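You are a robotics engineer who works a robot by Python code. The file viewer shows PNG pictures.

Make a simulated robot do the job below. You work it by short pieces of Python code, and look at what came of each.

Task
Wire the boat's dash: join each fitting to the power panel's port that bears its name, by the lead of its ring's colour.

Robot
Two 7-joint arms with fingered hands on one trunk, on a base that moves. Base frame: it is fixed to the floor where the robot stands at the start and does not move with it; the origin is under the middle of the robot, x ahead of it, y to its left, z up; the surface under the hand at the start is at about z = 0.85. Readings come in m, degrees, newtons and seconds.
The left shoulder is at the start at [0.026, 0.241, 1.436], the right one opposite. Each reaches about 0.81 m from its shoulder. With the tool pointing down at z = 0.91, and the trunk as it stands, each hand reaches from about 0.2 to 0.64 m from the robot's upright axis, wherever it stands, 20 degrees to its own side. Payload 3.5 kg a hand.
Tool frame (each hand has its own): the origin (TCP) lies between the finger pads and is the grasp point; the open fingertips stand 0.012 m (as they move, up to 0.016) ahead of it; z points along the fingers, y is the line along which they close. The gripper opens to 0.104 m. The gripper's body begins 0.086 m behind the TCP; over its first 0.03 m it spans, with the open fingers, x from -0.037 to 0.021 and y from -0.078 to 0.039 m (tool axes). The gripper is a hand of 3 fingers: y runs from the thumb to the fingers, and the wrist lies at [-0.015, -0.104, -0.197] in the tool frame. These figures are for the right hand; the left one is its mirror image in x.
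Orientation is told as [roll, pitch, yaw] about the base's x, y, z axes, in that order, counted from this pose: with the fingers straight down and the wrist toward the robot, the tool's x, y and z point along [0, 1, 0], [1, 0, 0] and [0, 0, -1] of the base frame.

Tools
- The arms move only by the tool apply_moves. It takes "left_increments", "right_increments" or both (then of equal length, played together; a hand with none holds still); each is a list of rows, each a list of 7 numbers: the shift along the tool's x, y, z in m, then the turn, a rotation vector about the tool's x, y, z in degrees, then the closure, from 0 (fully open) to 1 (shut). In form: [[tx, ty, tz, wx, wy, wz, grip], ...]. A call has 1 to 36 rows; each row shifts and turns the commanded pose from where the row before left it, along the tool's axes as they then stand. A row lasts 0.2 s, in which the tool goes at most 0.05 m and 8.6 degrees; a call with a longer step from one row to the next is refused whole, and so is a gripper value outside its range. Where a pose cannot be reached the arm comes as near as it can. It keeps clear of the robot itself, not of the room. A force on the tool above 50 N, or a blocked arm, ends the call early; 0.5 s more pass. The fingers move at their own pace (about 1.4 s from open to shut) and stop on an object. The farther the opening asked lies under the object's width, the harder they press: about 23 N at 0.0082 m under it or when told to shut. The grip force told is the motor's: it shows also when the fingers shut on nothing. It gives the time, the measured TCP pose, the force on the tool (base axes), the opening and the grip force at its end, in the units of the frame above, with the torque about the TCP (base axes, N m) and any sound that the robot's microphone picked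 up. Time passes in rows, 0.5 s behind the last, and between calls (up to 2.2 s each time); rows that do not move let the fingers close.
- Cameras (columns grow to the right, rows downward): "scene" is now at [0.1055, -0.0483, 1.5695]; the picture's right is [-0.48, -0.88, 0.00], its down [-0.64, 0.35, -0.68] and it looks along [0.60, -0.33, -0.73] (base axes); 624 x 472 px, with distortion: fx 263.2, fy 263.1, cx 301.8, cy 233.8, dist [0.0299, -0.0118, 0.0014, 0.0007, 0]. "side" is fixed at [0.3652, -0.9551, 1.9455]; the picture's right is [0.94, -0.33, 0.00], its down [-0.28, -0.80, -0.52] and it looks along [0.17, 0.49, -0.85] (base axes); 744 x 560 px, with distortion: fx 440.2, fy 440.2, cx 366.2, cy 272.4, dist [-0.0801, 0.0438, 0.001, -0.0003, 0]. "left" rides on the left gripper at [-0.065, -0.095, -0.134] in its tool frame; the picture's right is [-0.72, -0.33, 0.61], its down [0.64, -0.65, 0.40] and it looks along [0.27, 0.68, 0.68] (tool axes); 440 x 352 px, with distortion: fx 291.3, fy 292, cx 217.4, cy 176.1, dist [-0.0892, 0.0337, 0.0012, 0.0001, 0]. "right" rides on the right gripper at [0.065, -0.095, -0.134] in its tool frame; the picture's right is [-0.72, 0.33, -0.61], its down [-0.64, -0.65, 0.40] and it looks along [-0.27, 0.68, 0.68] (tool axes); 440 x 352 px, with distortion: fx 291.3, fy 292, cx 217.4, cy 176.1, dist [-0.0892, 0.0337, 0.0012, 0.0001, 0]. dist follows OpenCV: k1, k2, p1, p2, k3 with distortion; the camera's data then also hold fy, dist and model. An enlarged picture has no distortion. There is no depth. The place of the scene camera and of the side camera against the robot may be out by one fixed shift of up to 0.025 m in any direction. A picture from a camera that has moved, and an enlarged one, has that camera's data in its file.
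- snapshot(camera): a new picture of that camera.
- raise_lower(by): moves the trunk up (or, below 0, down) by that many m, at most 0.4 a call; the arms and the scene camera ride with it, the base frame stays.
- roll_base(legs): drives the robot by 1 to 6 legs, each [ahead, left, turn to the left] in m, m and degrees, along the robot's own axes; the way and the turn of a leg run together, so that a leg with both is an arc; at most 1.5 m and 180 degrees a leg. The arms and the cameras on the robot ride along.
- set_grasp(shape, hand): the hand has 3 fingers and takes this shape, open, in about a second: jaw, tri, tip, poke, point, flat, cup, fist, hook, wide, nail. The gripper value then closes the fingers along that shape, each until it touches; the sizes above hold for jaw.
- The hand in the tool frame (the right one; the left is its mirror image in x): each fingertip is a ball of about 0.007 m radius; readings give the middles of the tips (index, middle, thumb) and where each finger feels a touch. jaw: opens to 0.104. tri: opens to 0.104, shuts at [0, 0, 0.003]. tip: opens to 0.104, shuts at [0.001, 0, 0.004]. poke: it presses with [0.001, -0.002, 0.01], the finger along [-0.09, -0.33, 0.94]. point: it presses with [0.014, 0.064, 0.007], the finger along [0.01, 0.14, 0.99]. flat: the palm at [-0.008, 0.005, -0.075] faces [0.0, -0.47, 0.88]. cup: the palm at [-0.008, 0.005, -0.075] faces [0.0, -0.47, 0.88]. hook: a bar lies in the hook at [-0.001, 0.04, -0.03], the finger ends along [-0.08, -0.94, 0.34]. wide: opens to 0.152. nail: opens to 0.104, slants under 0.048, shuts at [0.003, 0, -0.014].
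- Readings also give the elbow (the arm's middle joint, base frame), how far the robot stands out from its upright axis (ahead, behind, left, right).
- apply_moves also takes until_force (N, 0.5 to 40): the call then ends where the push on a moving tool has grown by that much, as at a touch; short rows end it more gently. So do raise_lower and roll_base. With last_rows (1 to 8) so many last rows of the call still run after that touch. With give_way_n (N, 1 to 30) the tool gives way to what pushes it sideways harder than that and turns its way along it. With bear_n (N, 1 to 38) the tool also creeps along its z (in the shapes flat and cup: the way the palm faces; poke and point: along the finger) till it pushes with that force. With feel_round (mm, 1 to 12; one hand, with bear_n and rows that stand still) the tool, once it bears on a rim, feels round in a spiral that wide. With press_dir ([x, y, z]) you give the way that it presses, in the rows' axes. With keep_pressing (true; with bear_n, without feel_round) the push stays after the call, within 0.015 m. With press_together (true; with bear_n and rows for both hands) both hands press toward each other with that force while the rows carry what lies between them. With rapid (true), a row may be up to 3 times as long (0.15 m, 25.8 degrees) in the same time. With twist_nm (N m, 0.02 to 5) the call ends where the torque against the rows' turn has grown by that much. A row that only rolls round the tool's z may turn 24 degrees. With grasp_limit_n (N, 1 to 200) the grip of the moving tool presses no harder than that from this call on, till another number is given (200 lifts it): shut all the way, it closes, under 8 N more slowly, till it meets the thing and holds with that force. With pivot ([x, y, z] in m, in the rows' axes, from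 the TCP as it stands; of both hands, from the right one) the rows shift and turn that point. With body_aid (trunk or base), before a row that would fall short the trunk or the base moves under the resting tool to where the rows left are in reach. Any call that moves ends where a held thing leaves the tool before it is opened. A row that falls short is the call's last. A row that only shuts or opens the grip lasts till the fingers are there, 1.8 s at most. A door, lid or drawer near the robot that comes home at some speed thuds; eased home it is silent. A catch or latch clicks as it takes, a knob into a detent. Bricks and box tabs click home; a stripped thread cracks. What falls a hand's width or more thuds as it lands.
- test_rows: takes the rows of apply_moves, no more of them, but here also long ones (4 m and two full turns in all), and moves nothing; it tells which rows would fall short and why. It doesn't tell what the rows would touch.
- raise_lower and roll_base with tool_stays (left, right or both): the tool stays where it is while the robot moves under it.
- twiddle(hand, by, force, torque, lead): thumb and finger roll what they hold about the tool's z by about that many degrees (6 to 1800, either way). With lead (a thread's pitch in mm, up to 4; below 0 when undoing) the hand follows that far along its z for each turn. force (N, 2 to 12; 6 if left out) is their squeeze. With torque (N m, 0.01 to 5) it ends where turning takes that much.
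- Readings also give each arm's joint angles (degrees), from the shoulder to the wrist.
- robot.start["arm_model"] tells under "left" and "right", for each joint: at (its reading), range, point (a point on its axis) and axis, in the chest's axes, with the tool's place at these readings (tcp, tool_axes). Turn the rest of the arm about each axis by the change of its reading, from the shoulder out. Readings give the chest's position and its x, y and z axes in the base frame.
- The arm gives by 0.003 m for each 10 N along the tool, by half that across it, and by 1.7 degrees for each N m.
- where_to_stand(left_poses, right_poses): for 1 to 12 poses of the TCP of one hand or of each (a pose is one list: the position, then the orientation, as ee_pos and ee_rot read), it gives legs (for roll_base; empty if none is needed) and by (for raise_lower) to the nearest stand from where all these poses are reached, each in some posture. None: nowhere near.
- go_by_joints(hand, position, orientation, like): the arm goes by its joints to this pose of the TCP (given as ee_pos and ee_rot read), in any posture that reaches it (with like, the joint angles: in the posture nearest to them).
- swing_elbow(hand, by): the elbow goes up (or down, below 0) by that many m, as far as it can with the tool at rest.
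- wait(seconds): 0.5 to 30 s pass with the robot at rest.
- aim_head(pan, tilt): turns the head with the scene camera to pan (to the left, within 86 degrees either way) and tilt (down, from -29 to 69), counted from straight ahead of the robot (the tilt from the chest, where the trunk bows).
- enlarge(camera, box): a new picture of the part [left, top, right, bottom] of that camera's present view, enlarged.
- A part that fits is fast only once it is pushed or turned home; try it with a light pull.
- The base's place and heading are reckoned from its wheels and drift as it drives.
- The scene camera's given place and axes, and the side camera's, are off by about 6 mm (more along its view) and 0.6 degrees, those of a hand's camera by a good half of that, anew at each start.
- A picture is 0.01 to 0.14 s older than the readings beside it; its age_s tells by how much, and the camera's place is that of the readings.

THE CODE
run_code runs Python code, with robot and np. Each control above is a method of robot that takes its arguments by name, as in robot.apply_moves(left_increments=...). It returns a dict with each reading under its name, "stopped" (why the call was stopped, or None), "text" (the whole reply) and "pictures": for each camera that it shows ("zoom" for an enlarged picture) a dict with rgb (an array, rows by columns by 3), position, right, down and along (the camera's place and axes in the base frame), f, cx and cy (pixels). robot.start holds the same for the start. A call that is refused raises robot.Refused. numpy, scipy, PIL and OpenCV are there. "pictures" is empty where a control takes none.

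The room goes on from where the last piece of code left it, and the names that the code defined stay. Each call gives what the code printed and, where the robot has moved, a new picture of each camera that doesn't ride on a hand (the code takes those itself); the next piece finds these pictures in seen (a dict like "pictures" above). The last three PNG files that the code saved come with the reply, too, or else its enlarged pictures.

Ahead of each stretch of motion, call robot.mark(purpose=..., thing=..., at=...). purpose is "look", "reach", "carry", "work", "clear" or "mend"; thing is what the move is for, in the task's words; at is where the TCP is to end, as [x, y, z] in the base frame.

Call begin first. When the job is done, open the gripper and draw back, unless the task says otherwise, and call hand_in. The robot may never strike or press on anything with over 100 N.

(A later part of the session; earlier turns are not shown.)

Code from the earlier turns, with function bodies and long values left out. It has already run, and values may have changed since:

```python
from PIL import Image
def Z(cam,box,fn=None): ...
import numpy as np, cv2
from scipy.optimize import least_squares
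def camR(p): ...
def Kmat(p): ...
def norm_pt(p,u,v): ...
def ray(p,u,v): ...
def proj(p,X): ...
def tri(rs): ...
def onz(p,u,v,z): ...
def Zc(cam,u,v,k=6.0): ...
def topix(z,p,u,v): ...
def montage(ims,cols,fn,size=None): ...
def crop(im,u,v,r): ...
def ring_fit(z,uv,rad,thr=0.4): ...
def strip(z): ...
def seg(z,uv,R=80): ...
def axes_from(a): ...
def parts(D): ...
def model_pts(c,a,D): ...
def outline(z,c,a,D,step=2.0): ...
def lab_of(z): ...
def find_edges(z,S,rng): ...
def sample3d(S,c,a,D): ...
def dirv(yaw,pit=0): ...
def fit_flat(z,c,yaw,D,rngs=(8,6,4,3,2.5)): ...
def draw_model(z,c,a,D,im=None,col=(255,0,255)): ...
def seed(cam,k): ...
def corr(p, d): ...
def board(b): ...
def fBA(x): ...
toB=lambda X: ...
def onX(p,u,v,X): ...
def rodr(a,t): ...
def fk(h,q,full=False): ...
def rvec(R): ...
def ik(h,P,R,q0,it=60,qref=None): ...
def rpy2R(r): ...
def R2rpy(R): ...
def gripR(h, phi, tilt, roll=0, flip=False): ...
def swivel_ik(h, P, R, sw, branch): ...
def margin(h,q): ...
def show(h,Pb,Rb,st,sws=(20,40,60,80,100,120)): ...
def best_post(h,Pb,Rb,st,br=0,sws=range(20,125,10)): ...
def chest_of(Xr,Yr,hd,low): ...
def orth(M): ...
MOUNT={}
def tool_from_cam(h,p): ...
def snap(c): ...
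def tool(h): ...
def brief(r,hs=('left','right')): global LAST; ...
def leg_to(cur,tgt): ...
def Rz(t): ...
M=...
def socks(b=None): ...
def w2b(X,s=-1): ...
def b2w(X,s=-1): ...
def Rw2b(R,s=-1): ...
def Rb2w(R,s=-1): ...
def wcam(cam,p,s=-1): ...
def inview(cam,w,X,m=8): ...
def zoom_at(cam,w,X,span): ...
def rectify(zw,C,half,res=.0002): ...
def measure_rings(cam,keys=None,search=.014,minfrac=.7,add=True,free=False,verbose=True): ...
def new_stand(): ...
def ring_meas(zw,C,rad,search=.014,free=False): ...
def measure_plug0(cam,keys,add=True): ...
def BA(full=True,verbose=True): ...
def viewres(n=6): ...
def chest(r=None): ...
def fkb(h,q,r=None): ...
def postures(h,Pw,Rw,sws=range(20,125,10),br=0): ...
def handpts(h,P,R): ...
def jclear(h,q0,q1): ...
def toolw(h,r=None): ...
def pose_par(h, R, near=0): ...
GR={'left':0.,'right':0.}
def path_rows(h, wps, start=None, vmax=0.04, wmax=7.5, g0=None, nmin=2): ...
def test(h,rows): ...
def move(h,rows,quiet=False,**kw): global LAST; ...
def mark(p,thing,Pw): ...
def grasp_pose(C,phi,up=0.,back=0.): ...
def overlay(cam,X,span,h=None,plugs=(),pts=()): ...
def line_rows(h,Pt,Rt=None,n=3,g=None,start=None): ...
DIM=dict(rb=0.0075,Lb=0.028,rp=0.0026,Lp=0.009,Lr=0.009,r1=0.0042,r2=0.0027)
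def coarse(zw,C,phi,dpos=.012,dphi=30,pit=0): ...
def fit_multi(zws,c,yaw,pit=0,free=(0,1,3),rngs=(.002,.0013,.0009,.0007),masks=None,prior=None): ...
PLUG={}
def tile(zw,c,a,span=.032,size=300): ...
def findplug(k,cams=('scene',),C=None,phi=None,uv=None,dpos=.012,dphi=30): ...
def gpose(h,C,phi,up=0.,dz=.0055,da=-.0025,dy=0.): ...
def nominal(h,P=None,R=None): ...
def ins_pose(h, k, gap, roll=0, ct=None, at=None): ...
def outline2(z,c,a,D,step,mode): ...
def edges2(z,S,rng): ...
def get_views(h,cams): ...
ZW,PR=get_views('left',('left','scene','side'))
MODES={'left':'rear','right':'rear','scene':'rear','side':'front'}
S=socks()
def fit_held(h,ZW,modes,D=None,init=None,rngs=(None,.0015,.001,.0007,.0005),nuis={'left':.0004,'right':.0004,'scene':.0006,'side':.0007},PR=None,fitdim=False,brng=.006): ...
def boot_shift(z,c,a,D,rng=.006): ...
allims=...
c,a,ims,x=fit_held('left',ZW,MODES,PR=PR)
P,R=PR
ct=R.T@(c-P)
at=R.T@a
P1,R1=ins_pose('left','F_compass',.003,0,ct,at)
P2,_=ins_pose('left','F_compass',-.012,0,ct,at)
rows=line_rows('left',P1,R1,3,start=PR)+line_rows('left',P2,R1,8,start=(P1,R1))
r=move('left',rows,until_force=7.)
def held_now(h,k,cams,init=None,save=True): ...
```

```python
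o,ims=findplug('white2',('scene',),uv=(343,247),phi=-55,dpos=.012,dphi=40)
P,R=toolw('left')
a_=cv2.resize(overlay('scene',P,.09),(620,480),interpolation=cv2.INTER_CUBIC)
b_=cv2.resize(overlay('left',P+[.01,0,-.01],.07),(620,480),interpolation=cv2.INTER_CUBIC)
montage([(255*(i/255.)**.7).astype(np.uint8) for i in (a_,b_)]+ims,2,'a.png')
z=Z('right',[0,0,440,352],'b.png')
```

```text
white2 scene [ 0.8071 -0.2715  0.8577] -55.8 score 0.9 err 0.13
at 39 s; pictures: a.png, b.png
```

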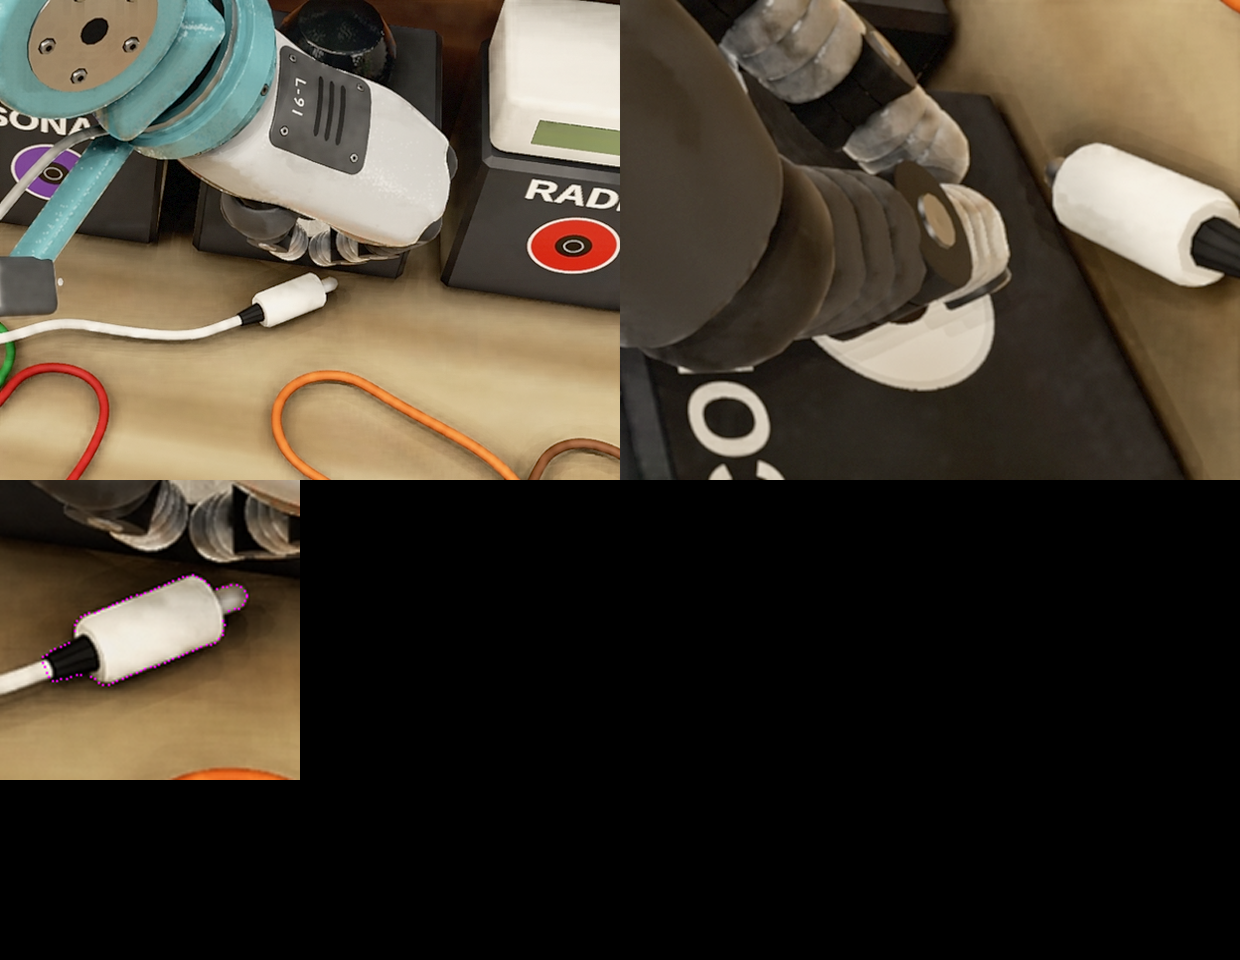

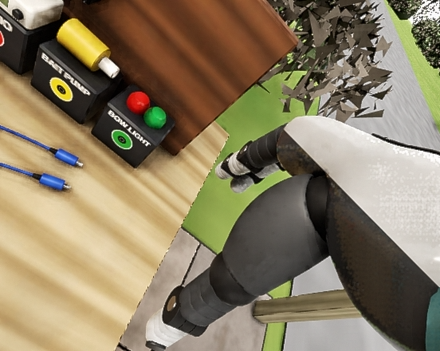

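```python
C,ph=PLUG['white2'];TILT=20
mark('mend','white lead',C+[0,0,.005])
r=robot.set_grasp(shape='nail',hand='left');GR['left']=0.;brief(r,('left',));print(r['left_fingertips'])
G1=C+[-.018,.003,.035]
rows=path_rows('left',[[*G1,-15,TILT,0,.68]],vmax=.008,wmax=3,nmin=6)
rows=[r_[:6]+[.68] for r_ in rows]
if test('left',rows):
    r=move('left',rows);print(r['left_fingertips'])
    P,R=toolw('left')
    ims=[cv2.resize(overlay(c,P,.08,'left'),(620,480),interpolation=cv2.INTER_CUBIC) for c in ('left','scene','side')];montage([(255*(i/255.)**.7).astype(np.uint8) for i in ims],2,'a.png')
```

```text
t 39.9 stopped None
left [0.6117, -0.5839, 0.8991] [22.0, 0.3, -112.9] F [0.2, 0.2, 0.7] open 0.0963 gf 0.1 q [58.2, 14.7, -71.5, 74.1, 61.6, -46.0, -44.3]
[[-0.0005, 0.0535, 0.0046], [0.0088, -0.0039, -0.0463], [-0.0001, -0.0569, 0.0031]]
8 rows: every row is in reach
t 42.1 stopped None
left [0.5962, -0.57, 0.8923] [20.0, 0.0, -129.7] F [0.6, -0.8, 0.1] open 0.0332 gf 0.0 q [58.5, 14.9, -69.9, 69.0, 80.8, -52.0, -72.6]
  * left joints allow a turn about the tool's z of : [60.0, -100.0]
[[-0.0019, 0.0239, -0.0142], [0.0088, -0.0039, -0.0463], [-0.0019, -0.0246, -0.0152]]
at 42 s; pictures: scene, side, a.png
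```

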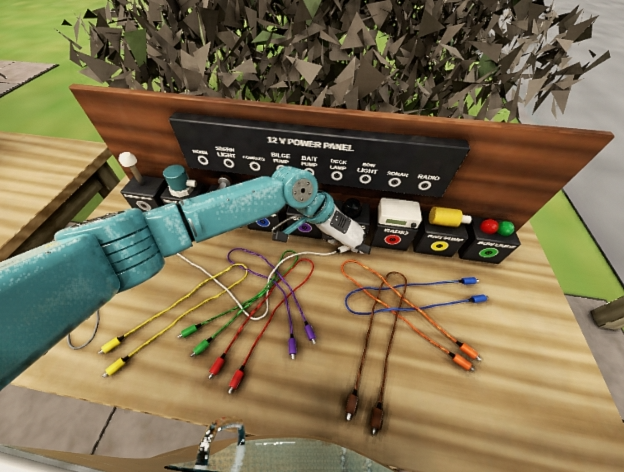

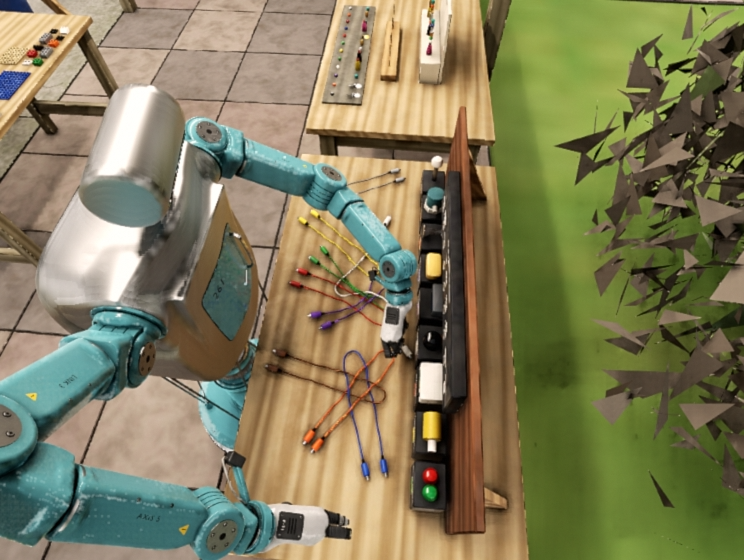

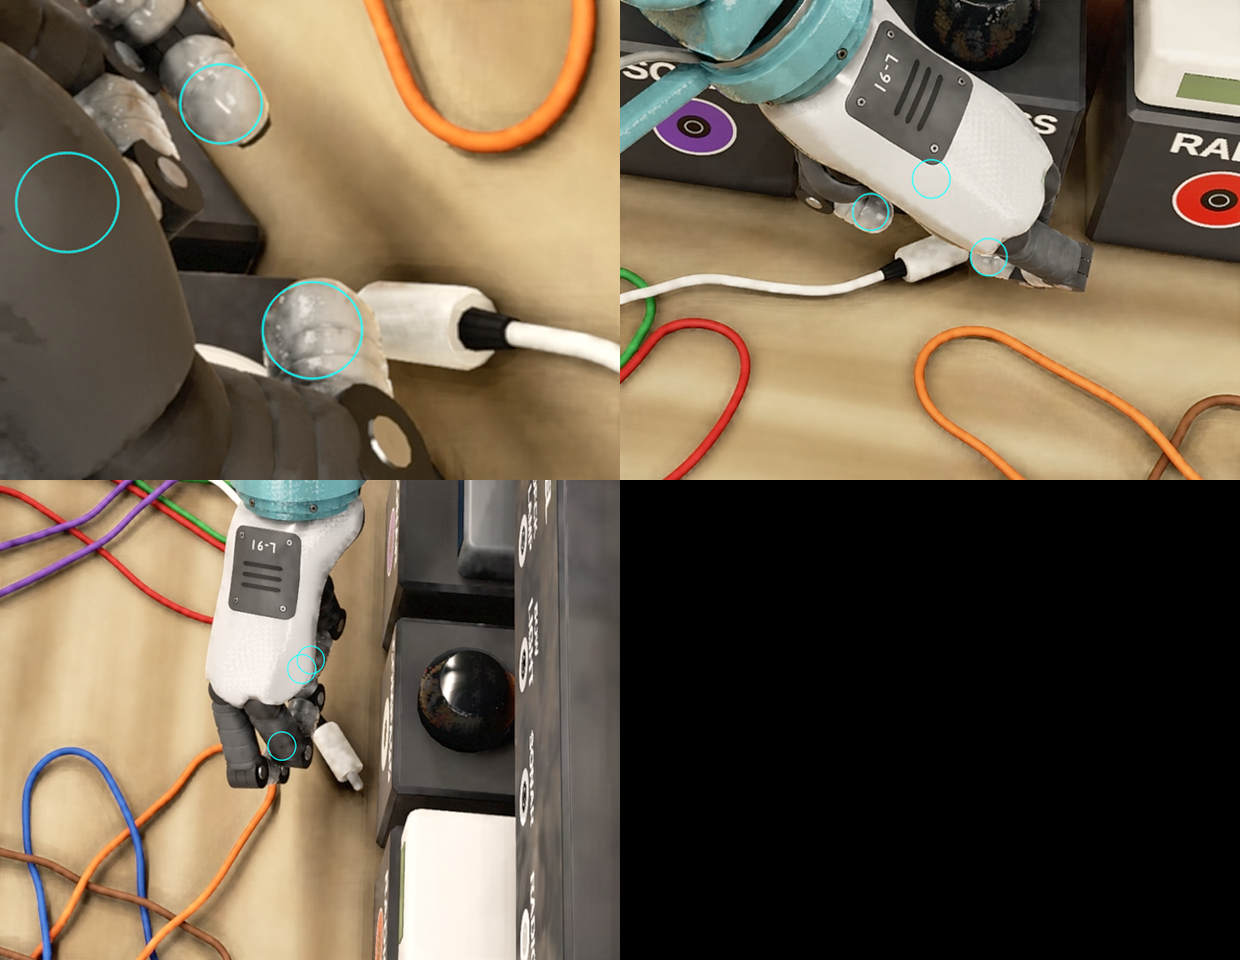

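```python
P,R=toolw('left')
def toolcam(h,z):
    q=dict(z);q['position']=MOUNT[h][0];q['right'],q['down'],q['along']=MOUNT[h][1].T;return corr(q,M['cal'][h])
z=Z('left',[130,150,290,330]);zt_=toolcam('left',z)
im=(255*(z['rgb']/255.)**.6).astype(np.uint8);im=cv2.resize(im,None,fx=2.5,fy=2.5,interpolation=cv2.INTER_CUBIC)
for y in np.arange(-.05,.051,.01):
    for zz_ in np.arange(-.04,.001,.01):
        uv=(proj(zt_,[-.010,y,zz_])+.5)*2.5
        cv2.circle(im,(int(uv[0]),int(uv[1])),3,(0,255,255),-1)
        if abs(zz_+.02)<1e-6 or abs(y+.04)<1e-6: cv2.putText(im,'%d,%d'%(round(y*1000),round(zz_*1000)),(int(uv[0])+4,int(uv[1])),0,.45,(0,255,0),1)
Image.fromarray(im).save('a.png')
b_=overlay('side',P,.05);Image.fromarray((255*(b_/255.)**.6).astype(np.uint8)).save('b.png')
```

```text
at 42 s; pictures: a.png, b.png
```

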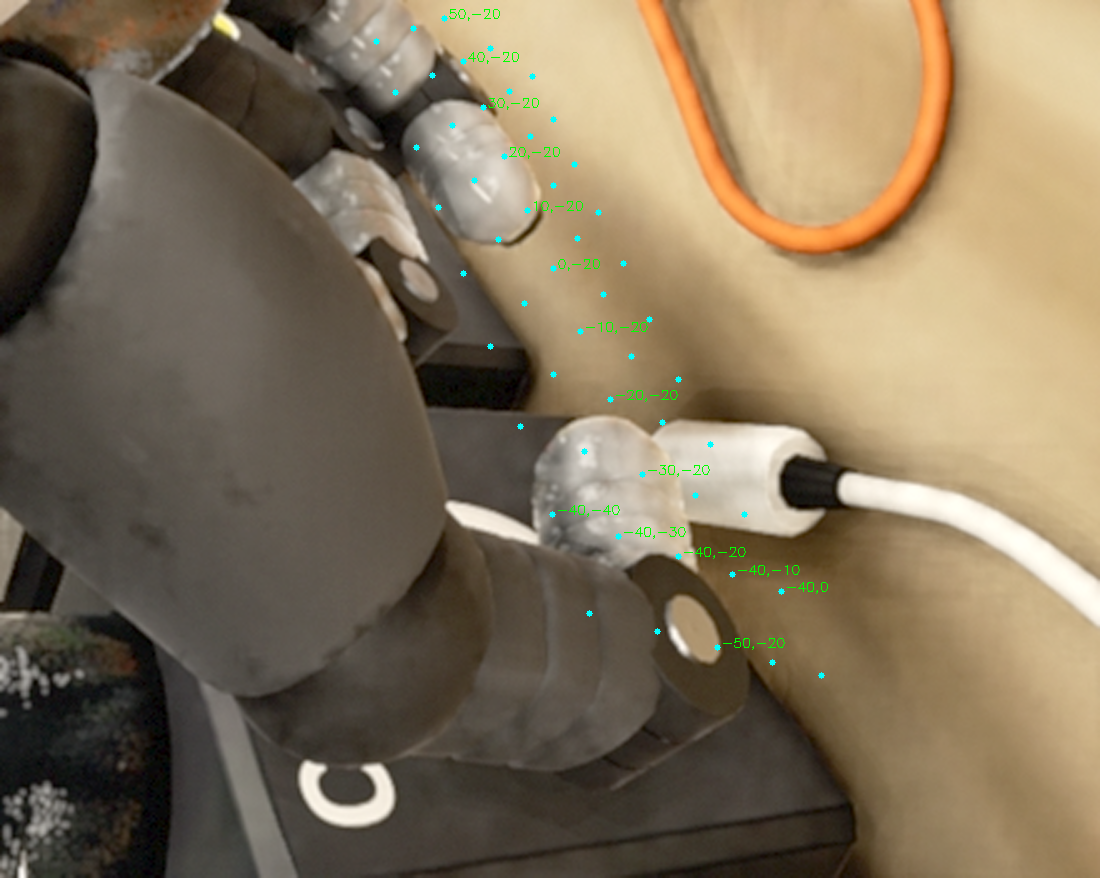

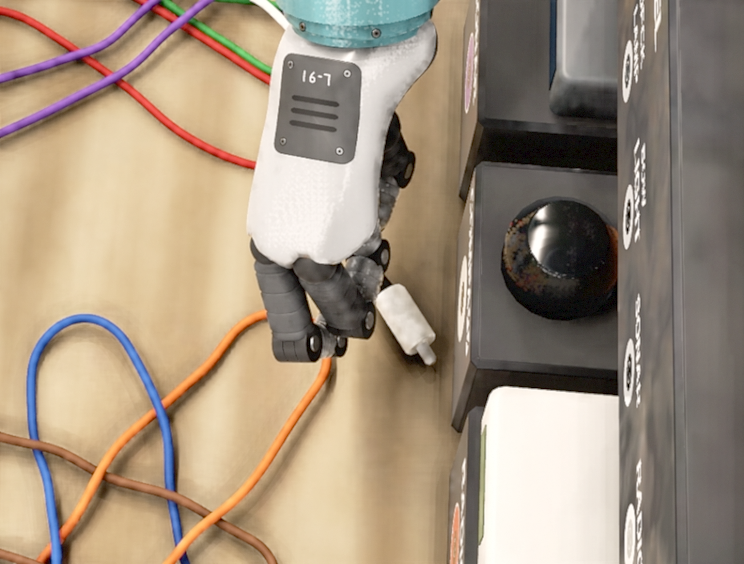

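```python
TILT=24
TIP={'left':np.array([-.002,-.0004,-.0147]),'right':np.array([.002,-.0004,-.0147])}
def tcp_for(h,Q,R): return Q-R@TIP[h]
Rg=gripR('left',np.radians(-15),TILT)
Q=np.array([C[0]-.001,C[1],.8605]);G=tcp_for('left',Q,Rg)
mark('mend','white lead',G)
rows=line_rows('left',G+[-.002,0,.02],Rg,3)
move('left',rows,quiet=True)
rows=line_rows('left',G+[0,0,.004],Rg,3)+line_rows('left',G-[0,0,.006],Rg,5,start=(G+[0,0,.004],Rg))
r=move('left',rows,until_force=3.);print(r['left_fingertips'])
P,R=toolw('left');print(P-G,[ (P+R@np.array(t)) for t in r['left_fingertips']])
ims=[cv2.resize(overlay(c,C,.07,'left',[(C,dirv(ph))]),(620,480),interpolation=cv2.INTER_CUBIC) for c in ('left','scene','side')];montage([(255*(i/255.)**.7).astype(np.uint8) for i in ims],2,'a.png')
```

```text
t 45.5 stopped stopped in row 8 (left hand): the force on the tool changed by as much as was asked; the commanded pose now lies on the row's line, as far along as the tool got
left [0.6179, -0.5863, 0.8464] [23.9, -0.1, -129.4] F [-0.2, -0.2, 1.2] open 0.0331 gf 0.1 q [55.5, 8.1, -67.5, 53.2, 83.5, -46.4, -87.9]
  * left_touch : [[-0.0052, 0.02, -0.0057], None, None]
  * left joints allow a turn about the tool's z of : [30.0, -80.0]
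  * stopped in row 8 (left hand) : the force on the tool changed by as much as was asked; the commanded pose now lies on the row's line, as far along as the tool got
[[-0.0019, 0.0239, -0.0142], [0.0088, -0.0039, -0.0463], [-0.0019, -0.0246, -0.0152]]
[ 0.0011 -0.0003 -0.0017] [array([ 0.8012, -0.2954,  0.8584]), array([ 0.8053, -0.2676,  0.892 ]), array([ 0.8133, -0.2484,  0.8592])]
at 45 s; pictures: scene, side, a.png
```

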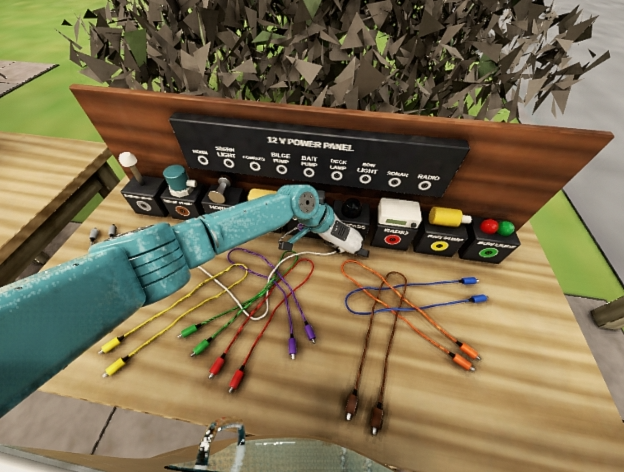

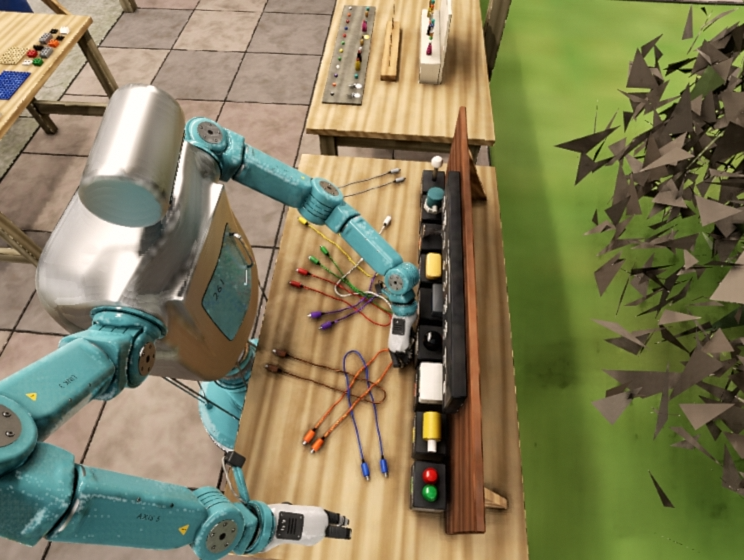

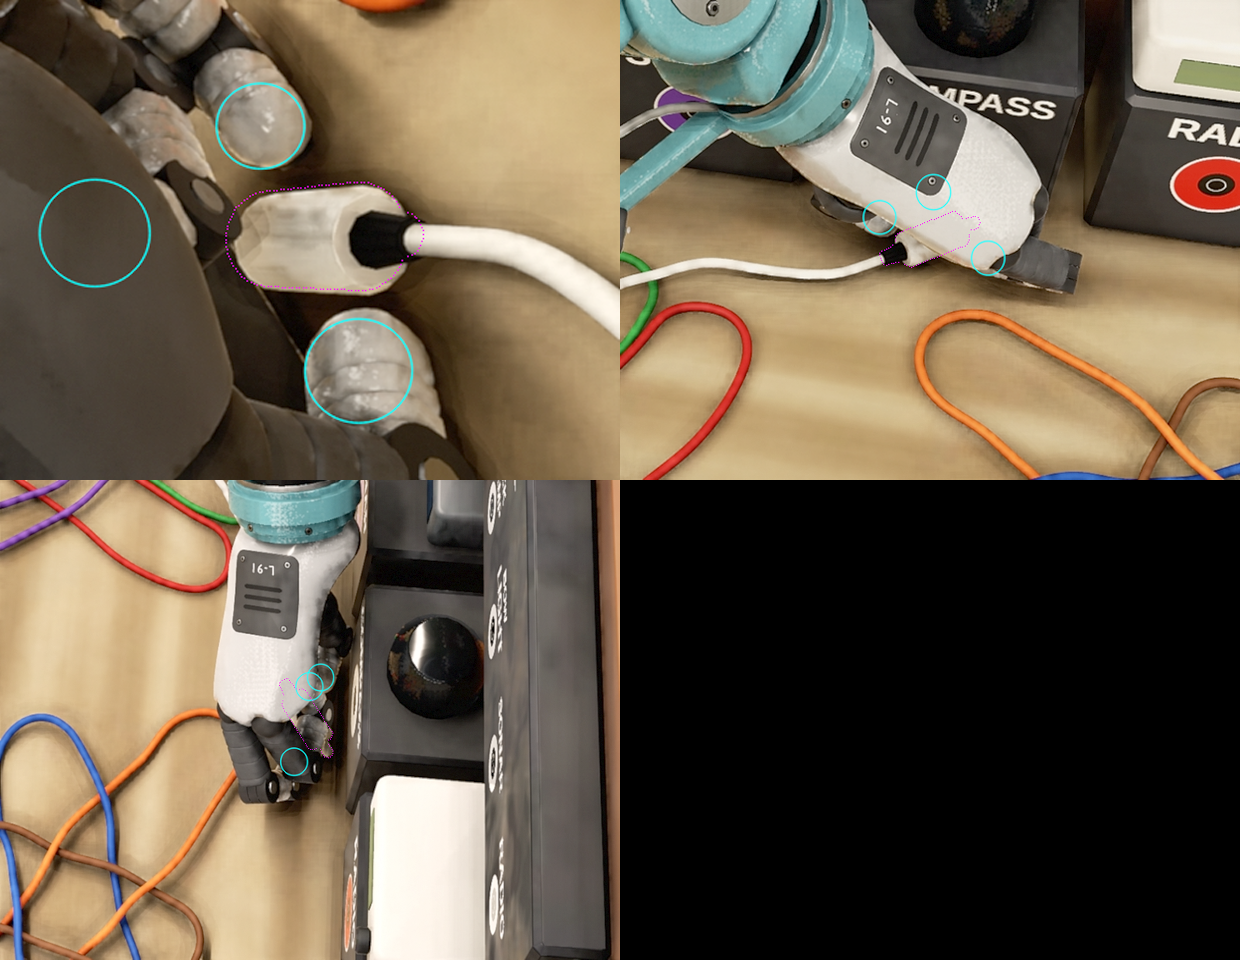

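```python
P,R=toolw('left');pd=[float(v) for v in R.T@[0,0,-1]]
r=move('left',[[0,0,0,0,0,0,1.]],grasp_limit_n=5.,bear_n=2.,press_dir=pd);print(r['left_fingertips'])
P2,R=toolw('left');print(P2-P,[ (P2+R@np.array(t)) for t in r['left_fingertips']])
ims=[cv2.resize(overlay(c,C,.06,'left',[(C,dirv(ph))]),(620,480),interpolation=cv2.INTER_CUBIC) for c in ('left','scene')];montage([(255*(i/255.)**.7).astype(np.uint8) for i in ims],2,'a.png')
```

```text
t 46.6 stopped None
left [0.6162, -0.5863, 0.8468] [23.9, -0.1, -129.4] F [-0.4, -1.1, 3.2] open 0.0136 gf 5.0 q [55.5, 8.1, -67.5, 53.3, 83.5, -46.4, -87.7]
  * left_touch : [[-0.0041, 0.0066, -0.008], None, [-0.0045, -0.0096, -0.0144]]
  * left joints allow a turn about the tool's z of : [30.0, -80.0]
[[-0.0034, 0.0123, -0.0133], [0.0088, -0.0039, -0.0463], [-0.0016, -0.0152, -0.0142]]
[-0.0005 -0.0004  0.0007] [array([ 0.8028, -0.2844,  0.8577]), array([ 0.8048, -0.2681,  0.8928]), array([ 0.8111, -0.2581,  0.8592])]
at 47 s; pictures: scene, side, a.png
```

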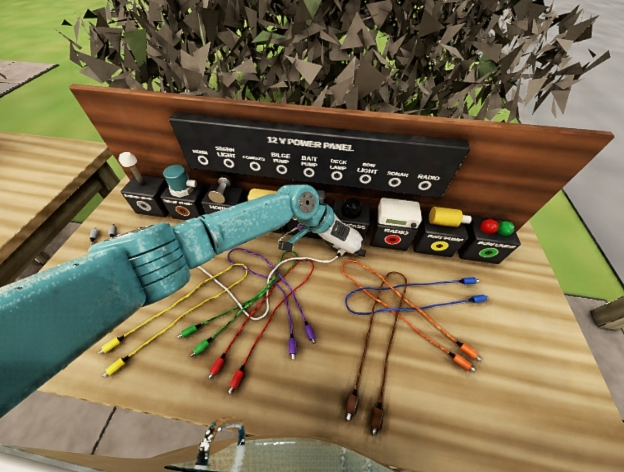

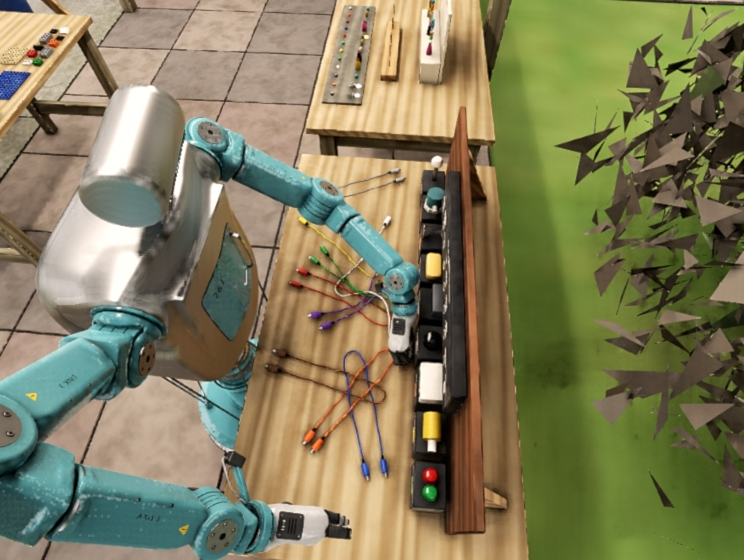

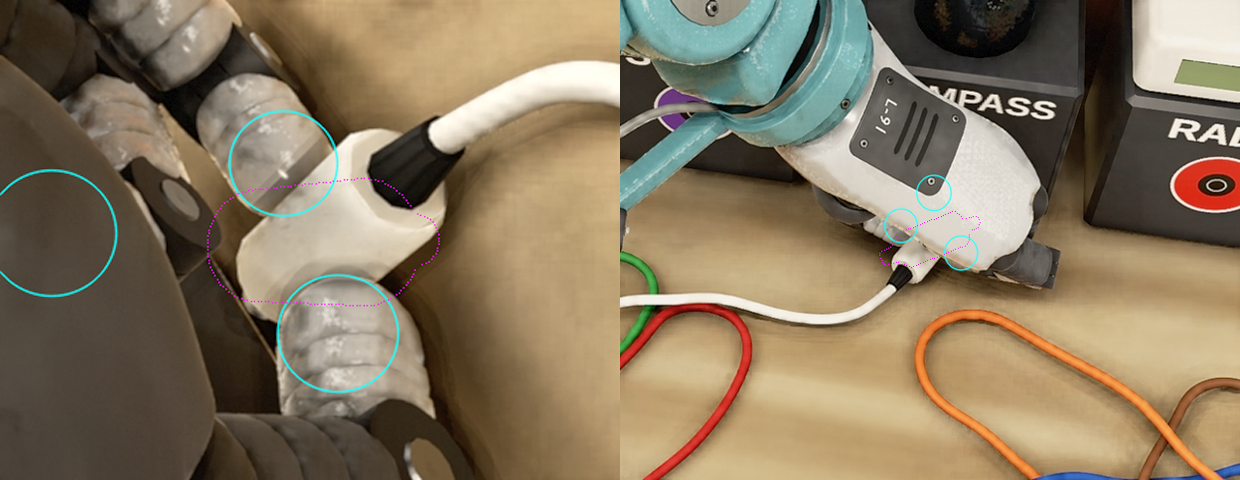

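```python
def nominal(h,P=None,R=None):
    if P is None: P,R=toolw(h)
    s=1 if h=='left' else -1;t=np.radians(TILT)
    return P+R@(TIP[h]+[0,-.0008,.001]),R@np.array([s*np.cos(t),0,np.sin(t)])
H0=held_now('left','F_compass',('left','scene'),init=np.array([0,0,0,.2,0]),save=False)
P,R=H0['PR']
Pt,Rt=ins_pose('left','F_compass',.012,0,H0['ct'],H0['at']);xp=pose_par('left',Rt);print(Pt,np.degrees(xp[0]),xp[1:])
mark('carry','white lead',Pt)
rows=path_rows('left',[[*(P+[-.004,0,.010]),-15,TILT,0,1],[*Pt,np.degrees(xp[0]),xp[1],xp[2],1]],vmax=.008,wmax=4)
r=move('left',rows);print(r['left_fingertips'])
H=held_now('left','F_compass',('left','scene','side'),init=H0['x'][:5],save=False);montage(H0['ims']+[H0['ims'][0]*0]+H['ims'],3,'a.png')
```

```text
held: along,y,up mm [-6.1 -0.3 -0.3] yaw,pitch [12.5  1.9] sd [0.5 0.6] tip sd y,z 0.48 0.68 nuis [ 0.  -0.2 -0.5 -0.1]
tip-socket mm [ -6.6  -5.2 -33.9] axis deg [-27.1   1.8]
[ 0.8071 -0.2735  0.8808] 12.276438942789419 [22.1152  0.2027]
t 49.7 stopped None
left [0.6125, -0.5826, 0.8814] [22.4, 0.1, -102.5] F [-1.1, 0.3, -0.2] open 0.0108 gf 2.7 q [54.1, 13.5, -70.4, 75.5, 45.9, -45.3, -27.5]
  * left_touch : [[-0.0019, 0.0059, -0.0122], None, [-0.0038, -0.0096, -0.0153]]
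  * left joints allow a turn about the tool's z of : [60.0, -80.0]
[[-0.0034, 0.0123, -0.0133], [0.0091, -0.0037, -0.0534], [-0.0038, -0.0155, -0.0147]]
held: along,y,up mm [-6.4 -0.1 -1.5] yaw,pitch [11.6  7.8] sd [0.4 0.7] tip sd y,z 0.4 0.66 nuis [-0.1  0.1 -0.2  0.4 -0.5  0.7]
tip-socket mm [-11.4   0.3   1.4] axis deg [0.7 6. ]
at 50 s; pictures: scene, side, a.png
```

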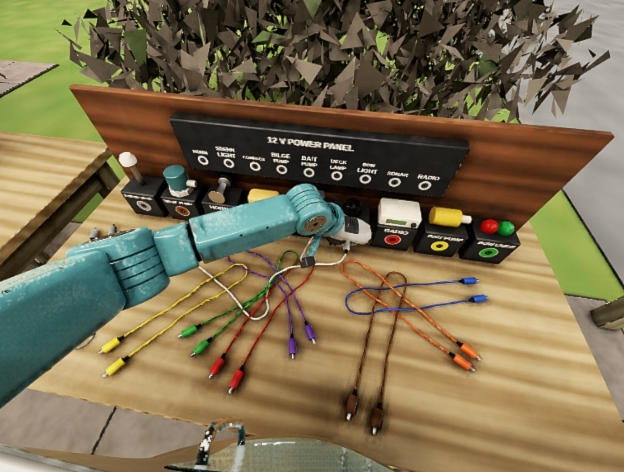

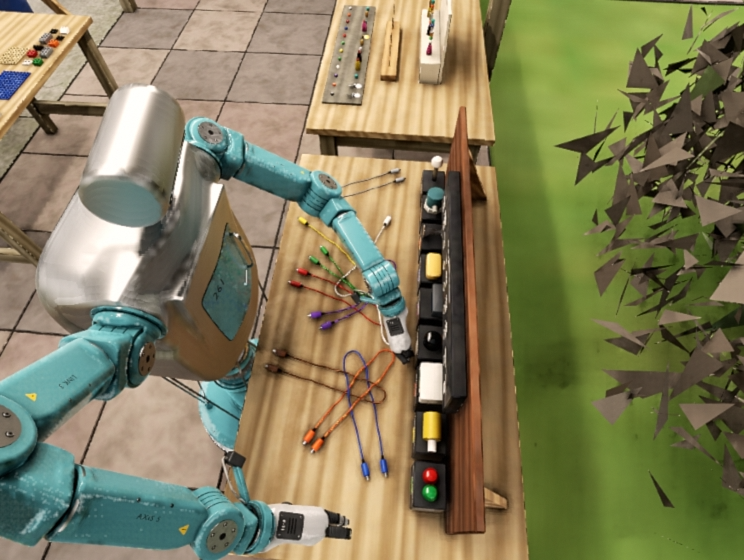

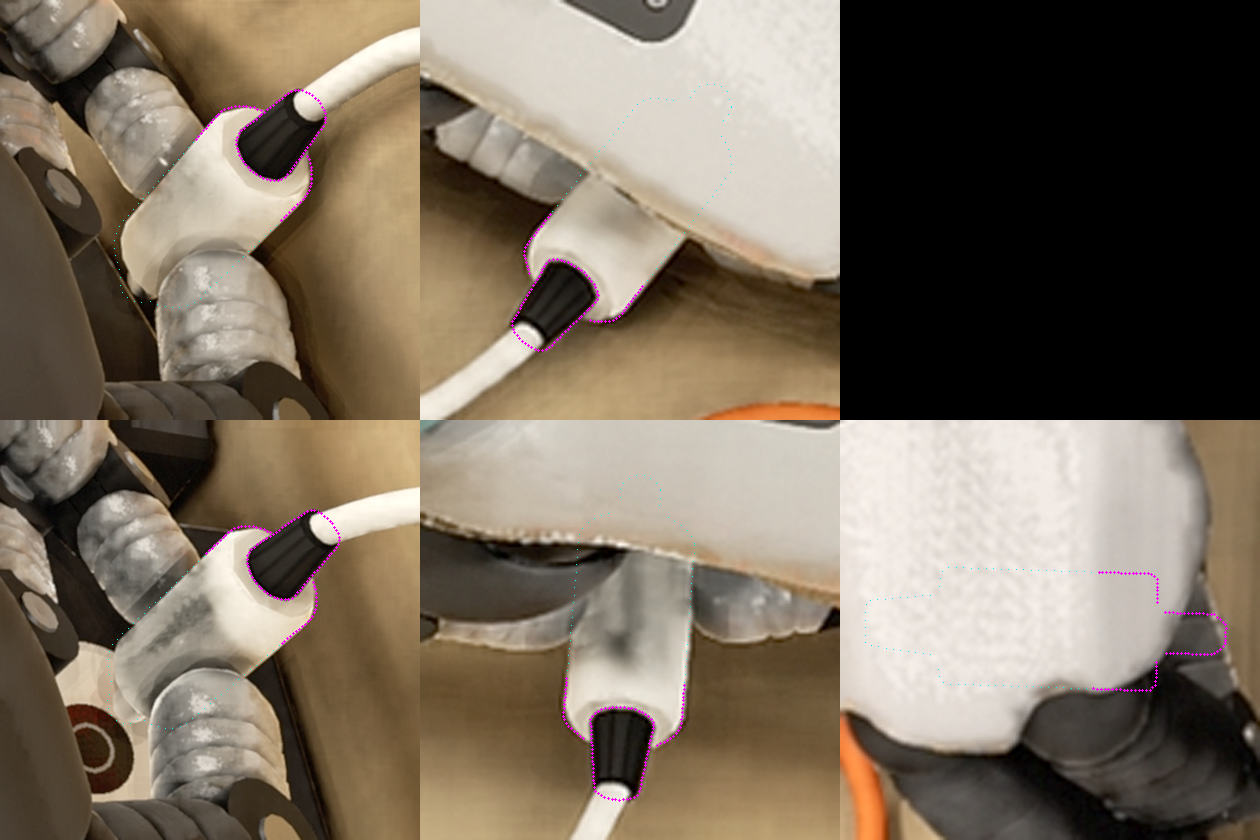

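```python
P,R=H['PR']
Pt,Rt=ins_pose('left','F_compass',.045,0,H['ct'],H['at']);Pt[2]-=.0348-.005;Pt[1]+=.004;xp=pose_par('left',Rt)
mark('mend','white lead',Pt)
rows=path_rows('left',[[*(P+[-.02,0,-.005]),10,20,0,1],[*Pt,np.degrees(xp[0]),xp[1],xp[2],1]],vmax=.006,wmax=3)
r=move('left',rows,grasp_limit_n=200.);print(r['left_fingertips'])
H2=held_now('left','F_compass',('left','scene'),init=H['x'][:5])
```

```text
t 53.1 stopped None
left [0.5823, -0.5657, 0.8499] [16.6, 0.7, -103.1] F [0.2, -0.1, 0.1] open 0.0087 gf 9.9 q [50.9, 14.8, -71.1, 76.6, 49.5, -45.8, -28.3]
  * left_touch : [[-0.0019, 0.0056, -0.0118], None, [-0.0038, -0.0092, -0.0152]]
  * left joints allow a turn about the tool's z of : [60.0, -80.0]
[[-0.0033, 0.0108, -0.0145], [0.0089, -0.0028, -0.0582], [-0.0028, -0.0133, -0.0155]]
held: along,y,up mm [-6.9 -0.2 -0.8] yaw,pitch [ 5.3 13.7] sd [0.4 0.7] tip sd y,z 0.49 0.77 nuis [ 0.2 -0.2 -0.2  0. ]
tip-socket mm [-45.9   5.2 -28.6] axis deg [6.1 6. ]
at 53 s; pictures: scene, side, a.png
```

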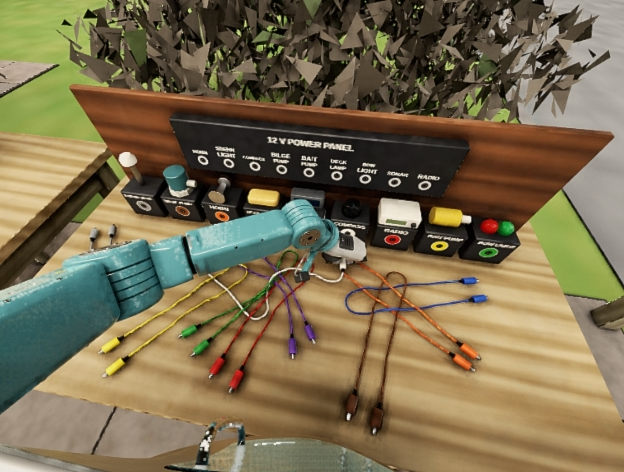

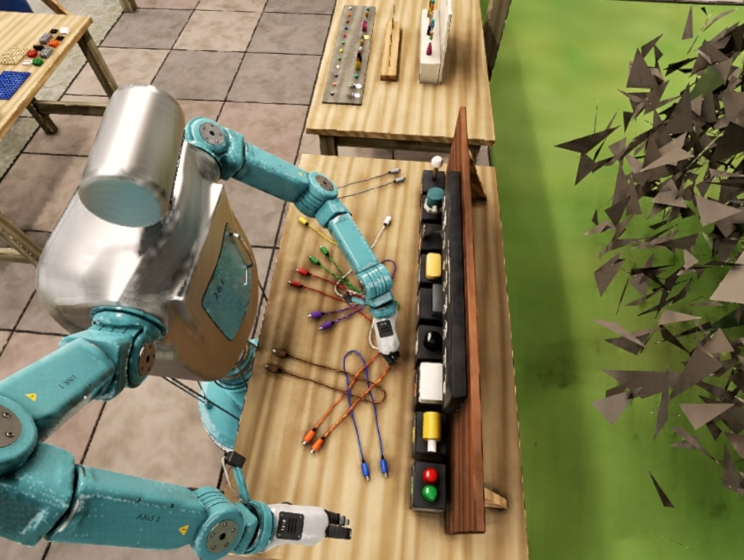

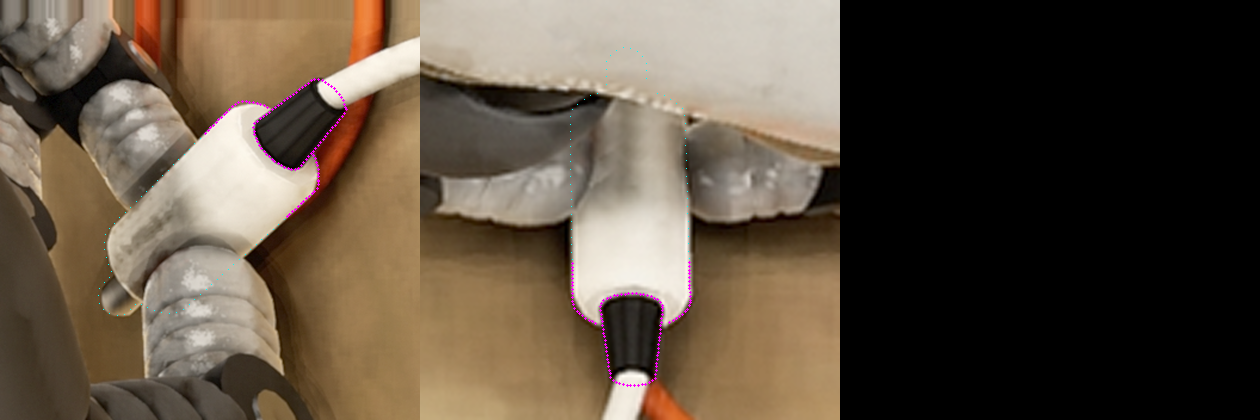

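```python
TILT=25
P,R=H2['PR'];Rg=gripR('left',np.radians(3),TILT)
Q=np.array([.794,-.250,.8598]);G=tcp_for('left',Q,Rg)
mark('mend','white lead',G)
rows=path_rows('left',[[*(G+[-.012,-.006,.008]),6,20,0,1],[*G,3,TILT,0,1]],vmax=.008,wmax=3)
r=move('left',rows,quiet=True)
r=move('left',[[0,0,0,0,0,0,.70]]);print(r['left_fingertips'])
o,ims=findplug('white2',('left','scene'),C=Q+[-.007,0,-.0021],phi=0,dpos=.008,dphi=30);montage(ims,2,'a.png')
```

```text
t 56.5 stopped None
left [0.6166, -0.5579, 0.8475] [24.7, 0.2, -111.4] F [1.0, -0.4, 0.0] open 0.0332 gf 0.1 q [52.1, 17.3, -72.2, 72.9, 57.0, -38.2, -46.3]
  * left_mean force : [-0.01, 0.17, 0.46]
  * right_mean force : [-0.05, -0.03, -0.09]
  * left joints allow a turn about the tool's z of : [70.0, -70.0]
[[-0.0024, 0.0234, -0.0149], [0.0089, -0.0033, -0.0484], [-0.0018, -0.0229, -0.0145]]
white2 left [ 0.7902 -0.2529  0.8577] -29.4 score 0.42 err 0.28
white2 scene [ 0.7928 -0.253   0.8577] -26.4 score 0.23 err 0.37
at 57 s; pictures: scene, side, a.png
```

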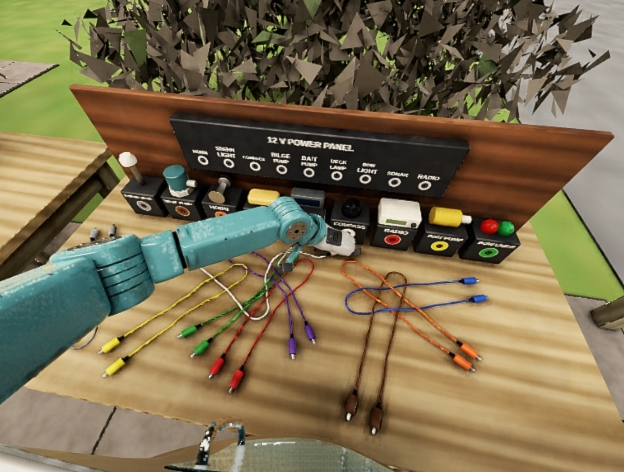

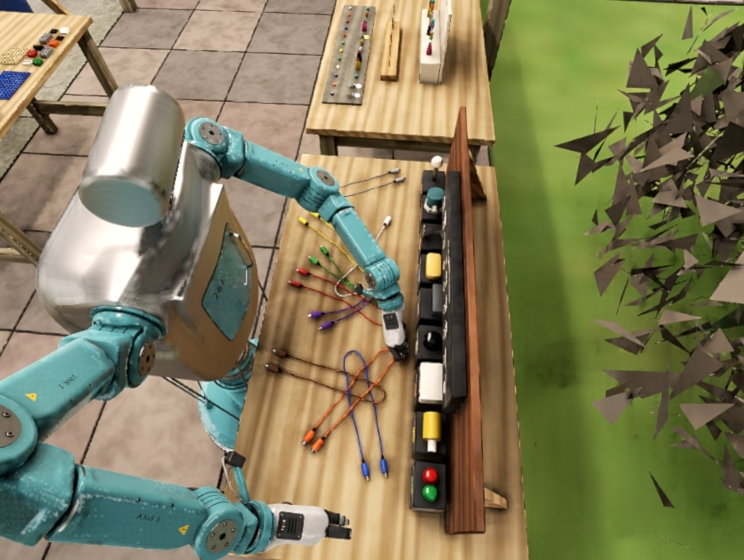

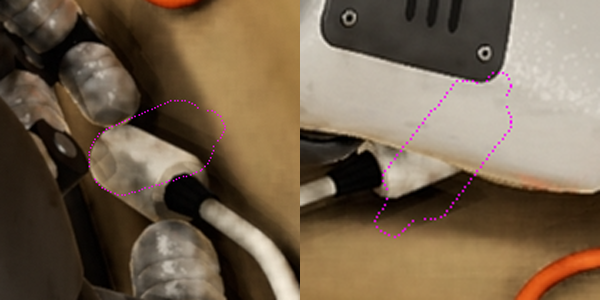

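```python
o,ims=findplug('white2',('left','scene'),C=Q+[-.0,0,-.0021],phi=-60,dpos=.010,dphi=25)
ims+= [cv2.resize(overlay('scene',Q,.12),(600,450))]
montage(ims[:2],2,'a.png');montage(ims[2:],1,'b.png')
```

```text
white2 left [ 0.794  -0.2499  0.8577] -54.6 score 0.77 err 0.12
white2 scene [ 0.7941 -0.2507  0.8577] -57.6 score 0.32 err 0.25
at 57 s; pictures: a.png, b.png
```

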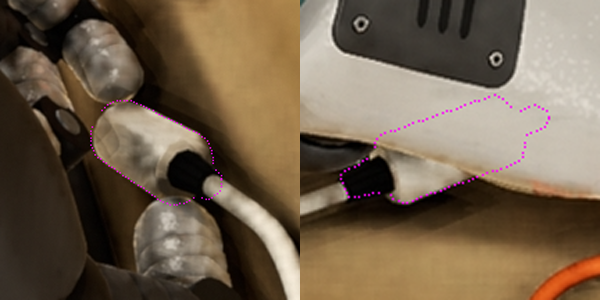

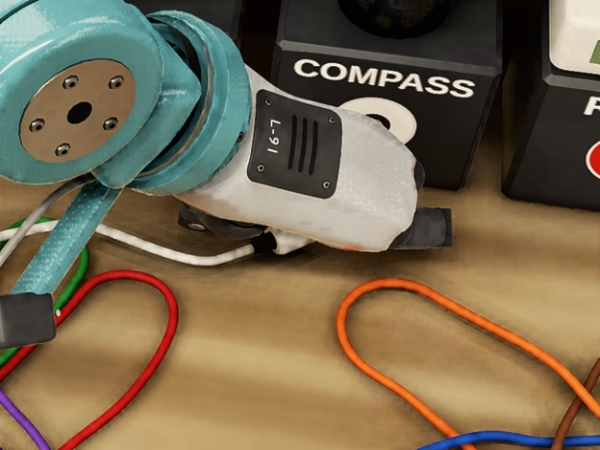

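```python
C,ph=PLUG['white2'];Rg=gripR('left',np.radians(-27),TILT)
Q=C-.004*dirv(np.radians(-45));Q[2]=.8592;G=tcp_for('left',Q,Rg)
rows=line_rows('left',G,Rg,5)
for n,g in enumerate([.70,.72,.75,.78,.80]): rows[n][6]=g
r=move('left',rows,quiet=True)
P,R=toolw('left');pd=[float(v) for v in R.T@[0,0,-1]]
r=move('left',[[0,0,0,0,0,0,1.]],bear_n=2.,press_dir=pd);print(r['left_fingertips'])
H0=held_now('left','F_compass',('left','scene'),init=np.array([0.003,0,0,.1,0]))
```

```text
t 60.2 stopped None
left [0.6119, -0.5585, 0.8455] [25.1, 0.1, -141.8] F [-0.4, 0.7, 2.8] open 0.0106 gf 23.1 q [56.2, 11.6, -68.4, 53.6, 93.4, -53.3, -104.7]
  * left_touch : [[-0.0021, 0.0076, -0.0103], None, [-0.0021, -0.0077, -0.015]]
  * left joints allow a turn about the tool's z of : [50.0, -90.0]
[[-0.0036, 0.0105, -0.0136], [0.0088, -0.0034, -0.0578], [-0.0035, -0.0124, -0.0154]]
held: along,y,up mm [ 8.3 -0.2  0.3] yaw,pitch [-2.4  5.4] sd [0.9 0.8] tip sd y,z 0.67 0.69 nuis [-0.4  0.7 -0.2  1.1]
tip-socket mm [ -8.7  13.  -31.6] axis deg [-24.9   5.4]
at 60 s; pictures: scene, side, a.png
```

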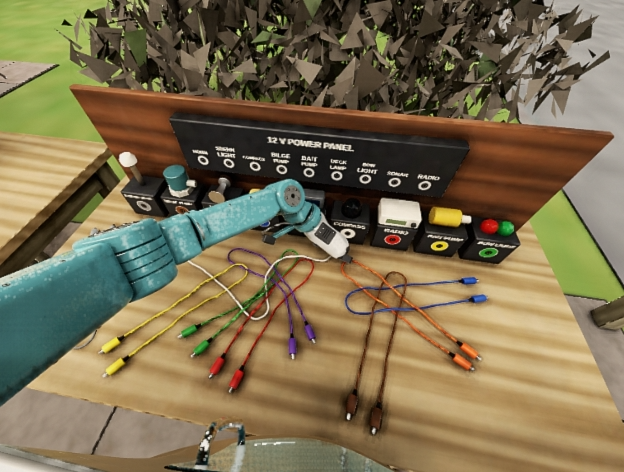

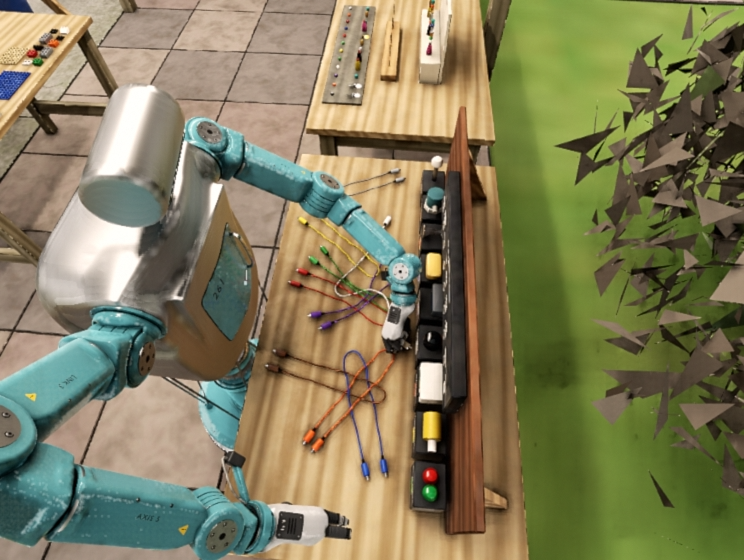

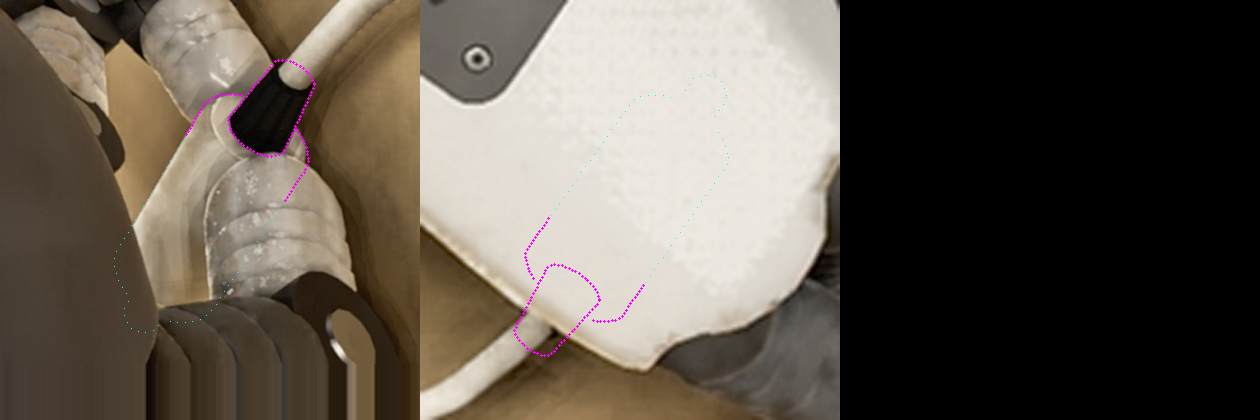

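```python
P,R=H0['PR'];c0,a0=nominal('left',P,R);ct=R.T@(c0+a0*.0083-P);at=R.T@a0
Pt,Rt=ins_pose('left','F_compass',.006,0,ct,at)
mark('carry','white lead',Pt)
rows=path_rows('left',[[*(P+[-.004,-.002,.012]),-22,TILT,0,1],[*Pt,0,TILT,0,1]],vmax=.012,wmax=6)
r=move('left',rows);print(r['left_fingertips'])
H=held_now('left','F_compass',('left','scene','side'),init=np.array([.008,0,0,0,0]))
```

```text
t 62.1 stopped None
left [0.6043, -0.5801, 0.88] [24.9, 0.1, -114.3] F [0.2, 0.4, 0.1] open 0.0086 gf 10.4 q [55.8, 16.0, -73.2, 75.9, 58.3, -41.8, -44.6]
  * left_touch : [[-0.0015, 0.0067, -0.0125], None, [-0.0023, -0.0082, -0.0146]]
  * left joints allow a turn about the tool's z of : [70.0, -70.0]
[[-0.0025, 0.0114, -0.0129], [0.0083, -0.0018, -0.0594], [-0.0014, -0.013, -0.0157]]
held: along,y,up mm [10.2  0.  -0.5] yaw,pitch [3.7 4.9] sd [0.4 0.6] tip sd y,z 0.37 0.54 nuis [ 0.1  0.3  0.4 -0.1  0.3  0.1]
tip-socket mm [-4.1 -1.4  2. ] axis deg [-3.5  4.7]
at 62 s; pictures: scene, side, a.png
```

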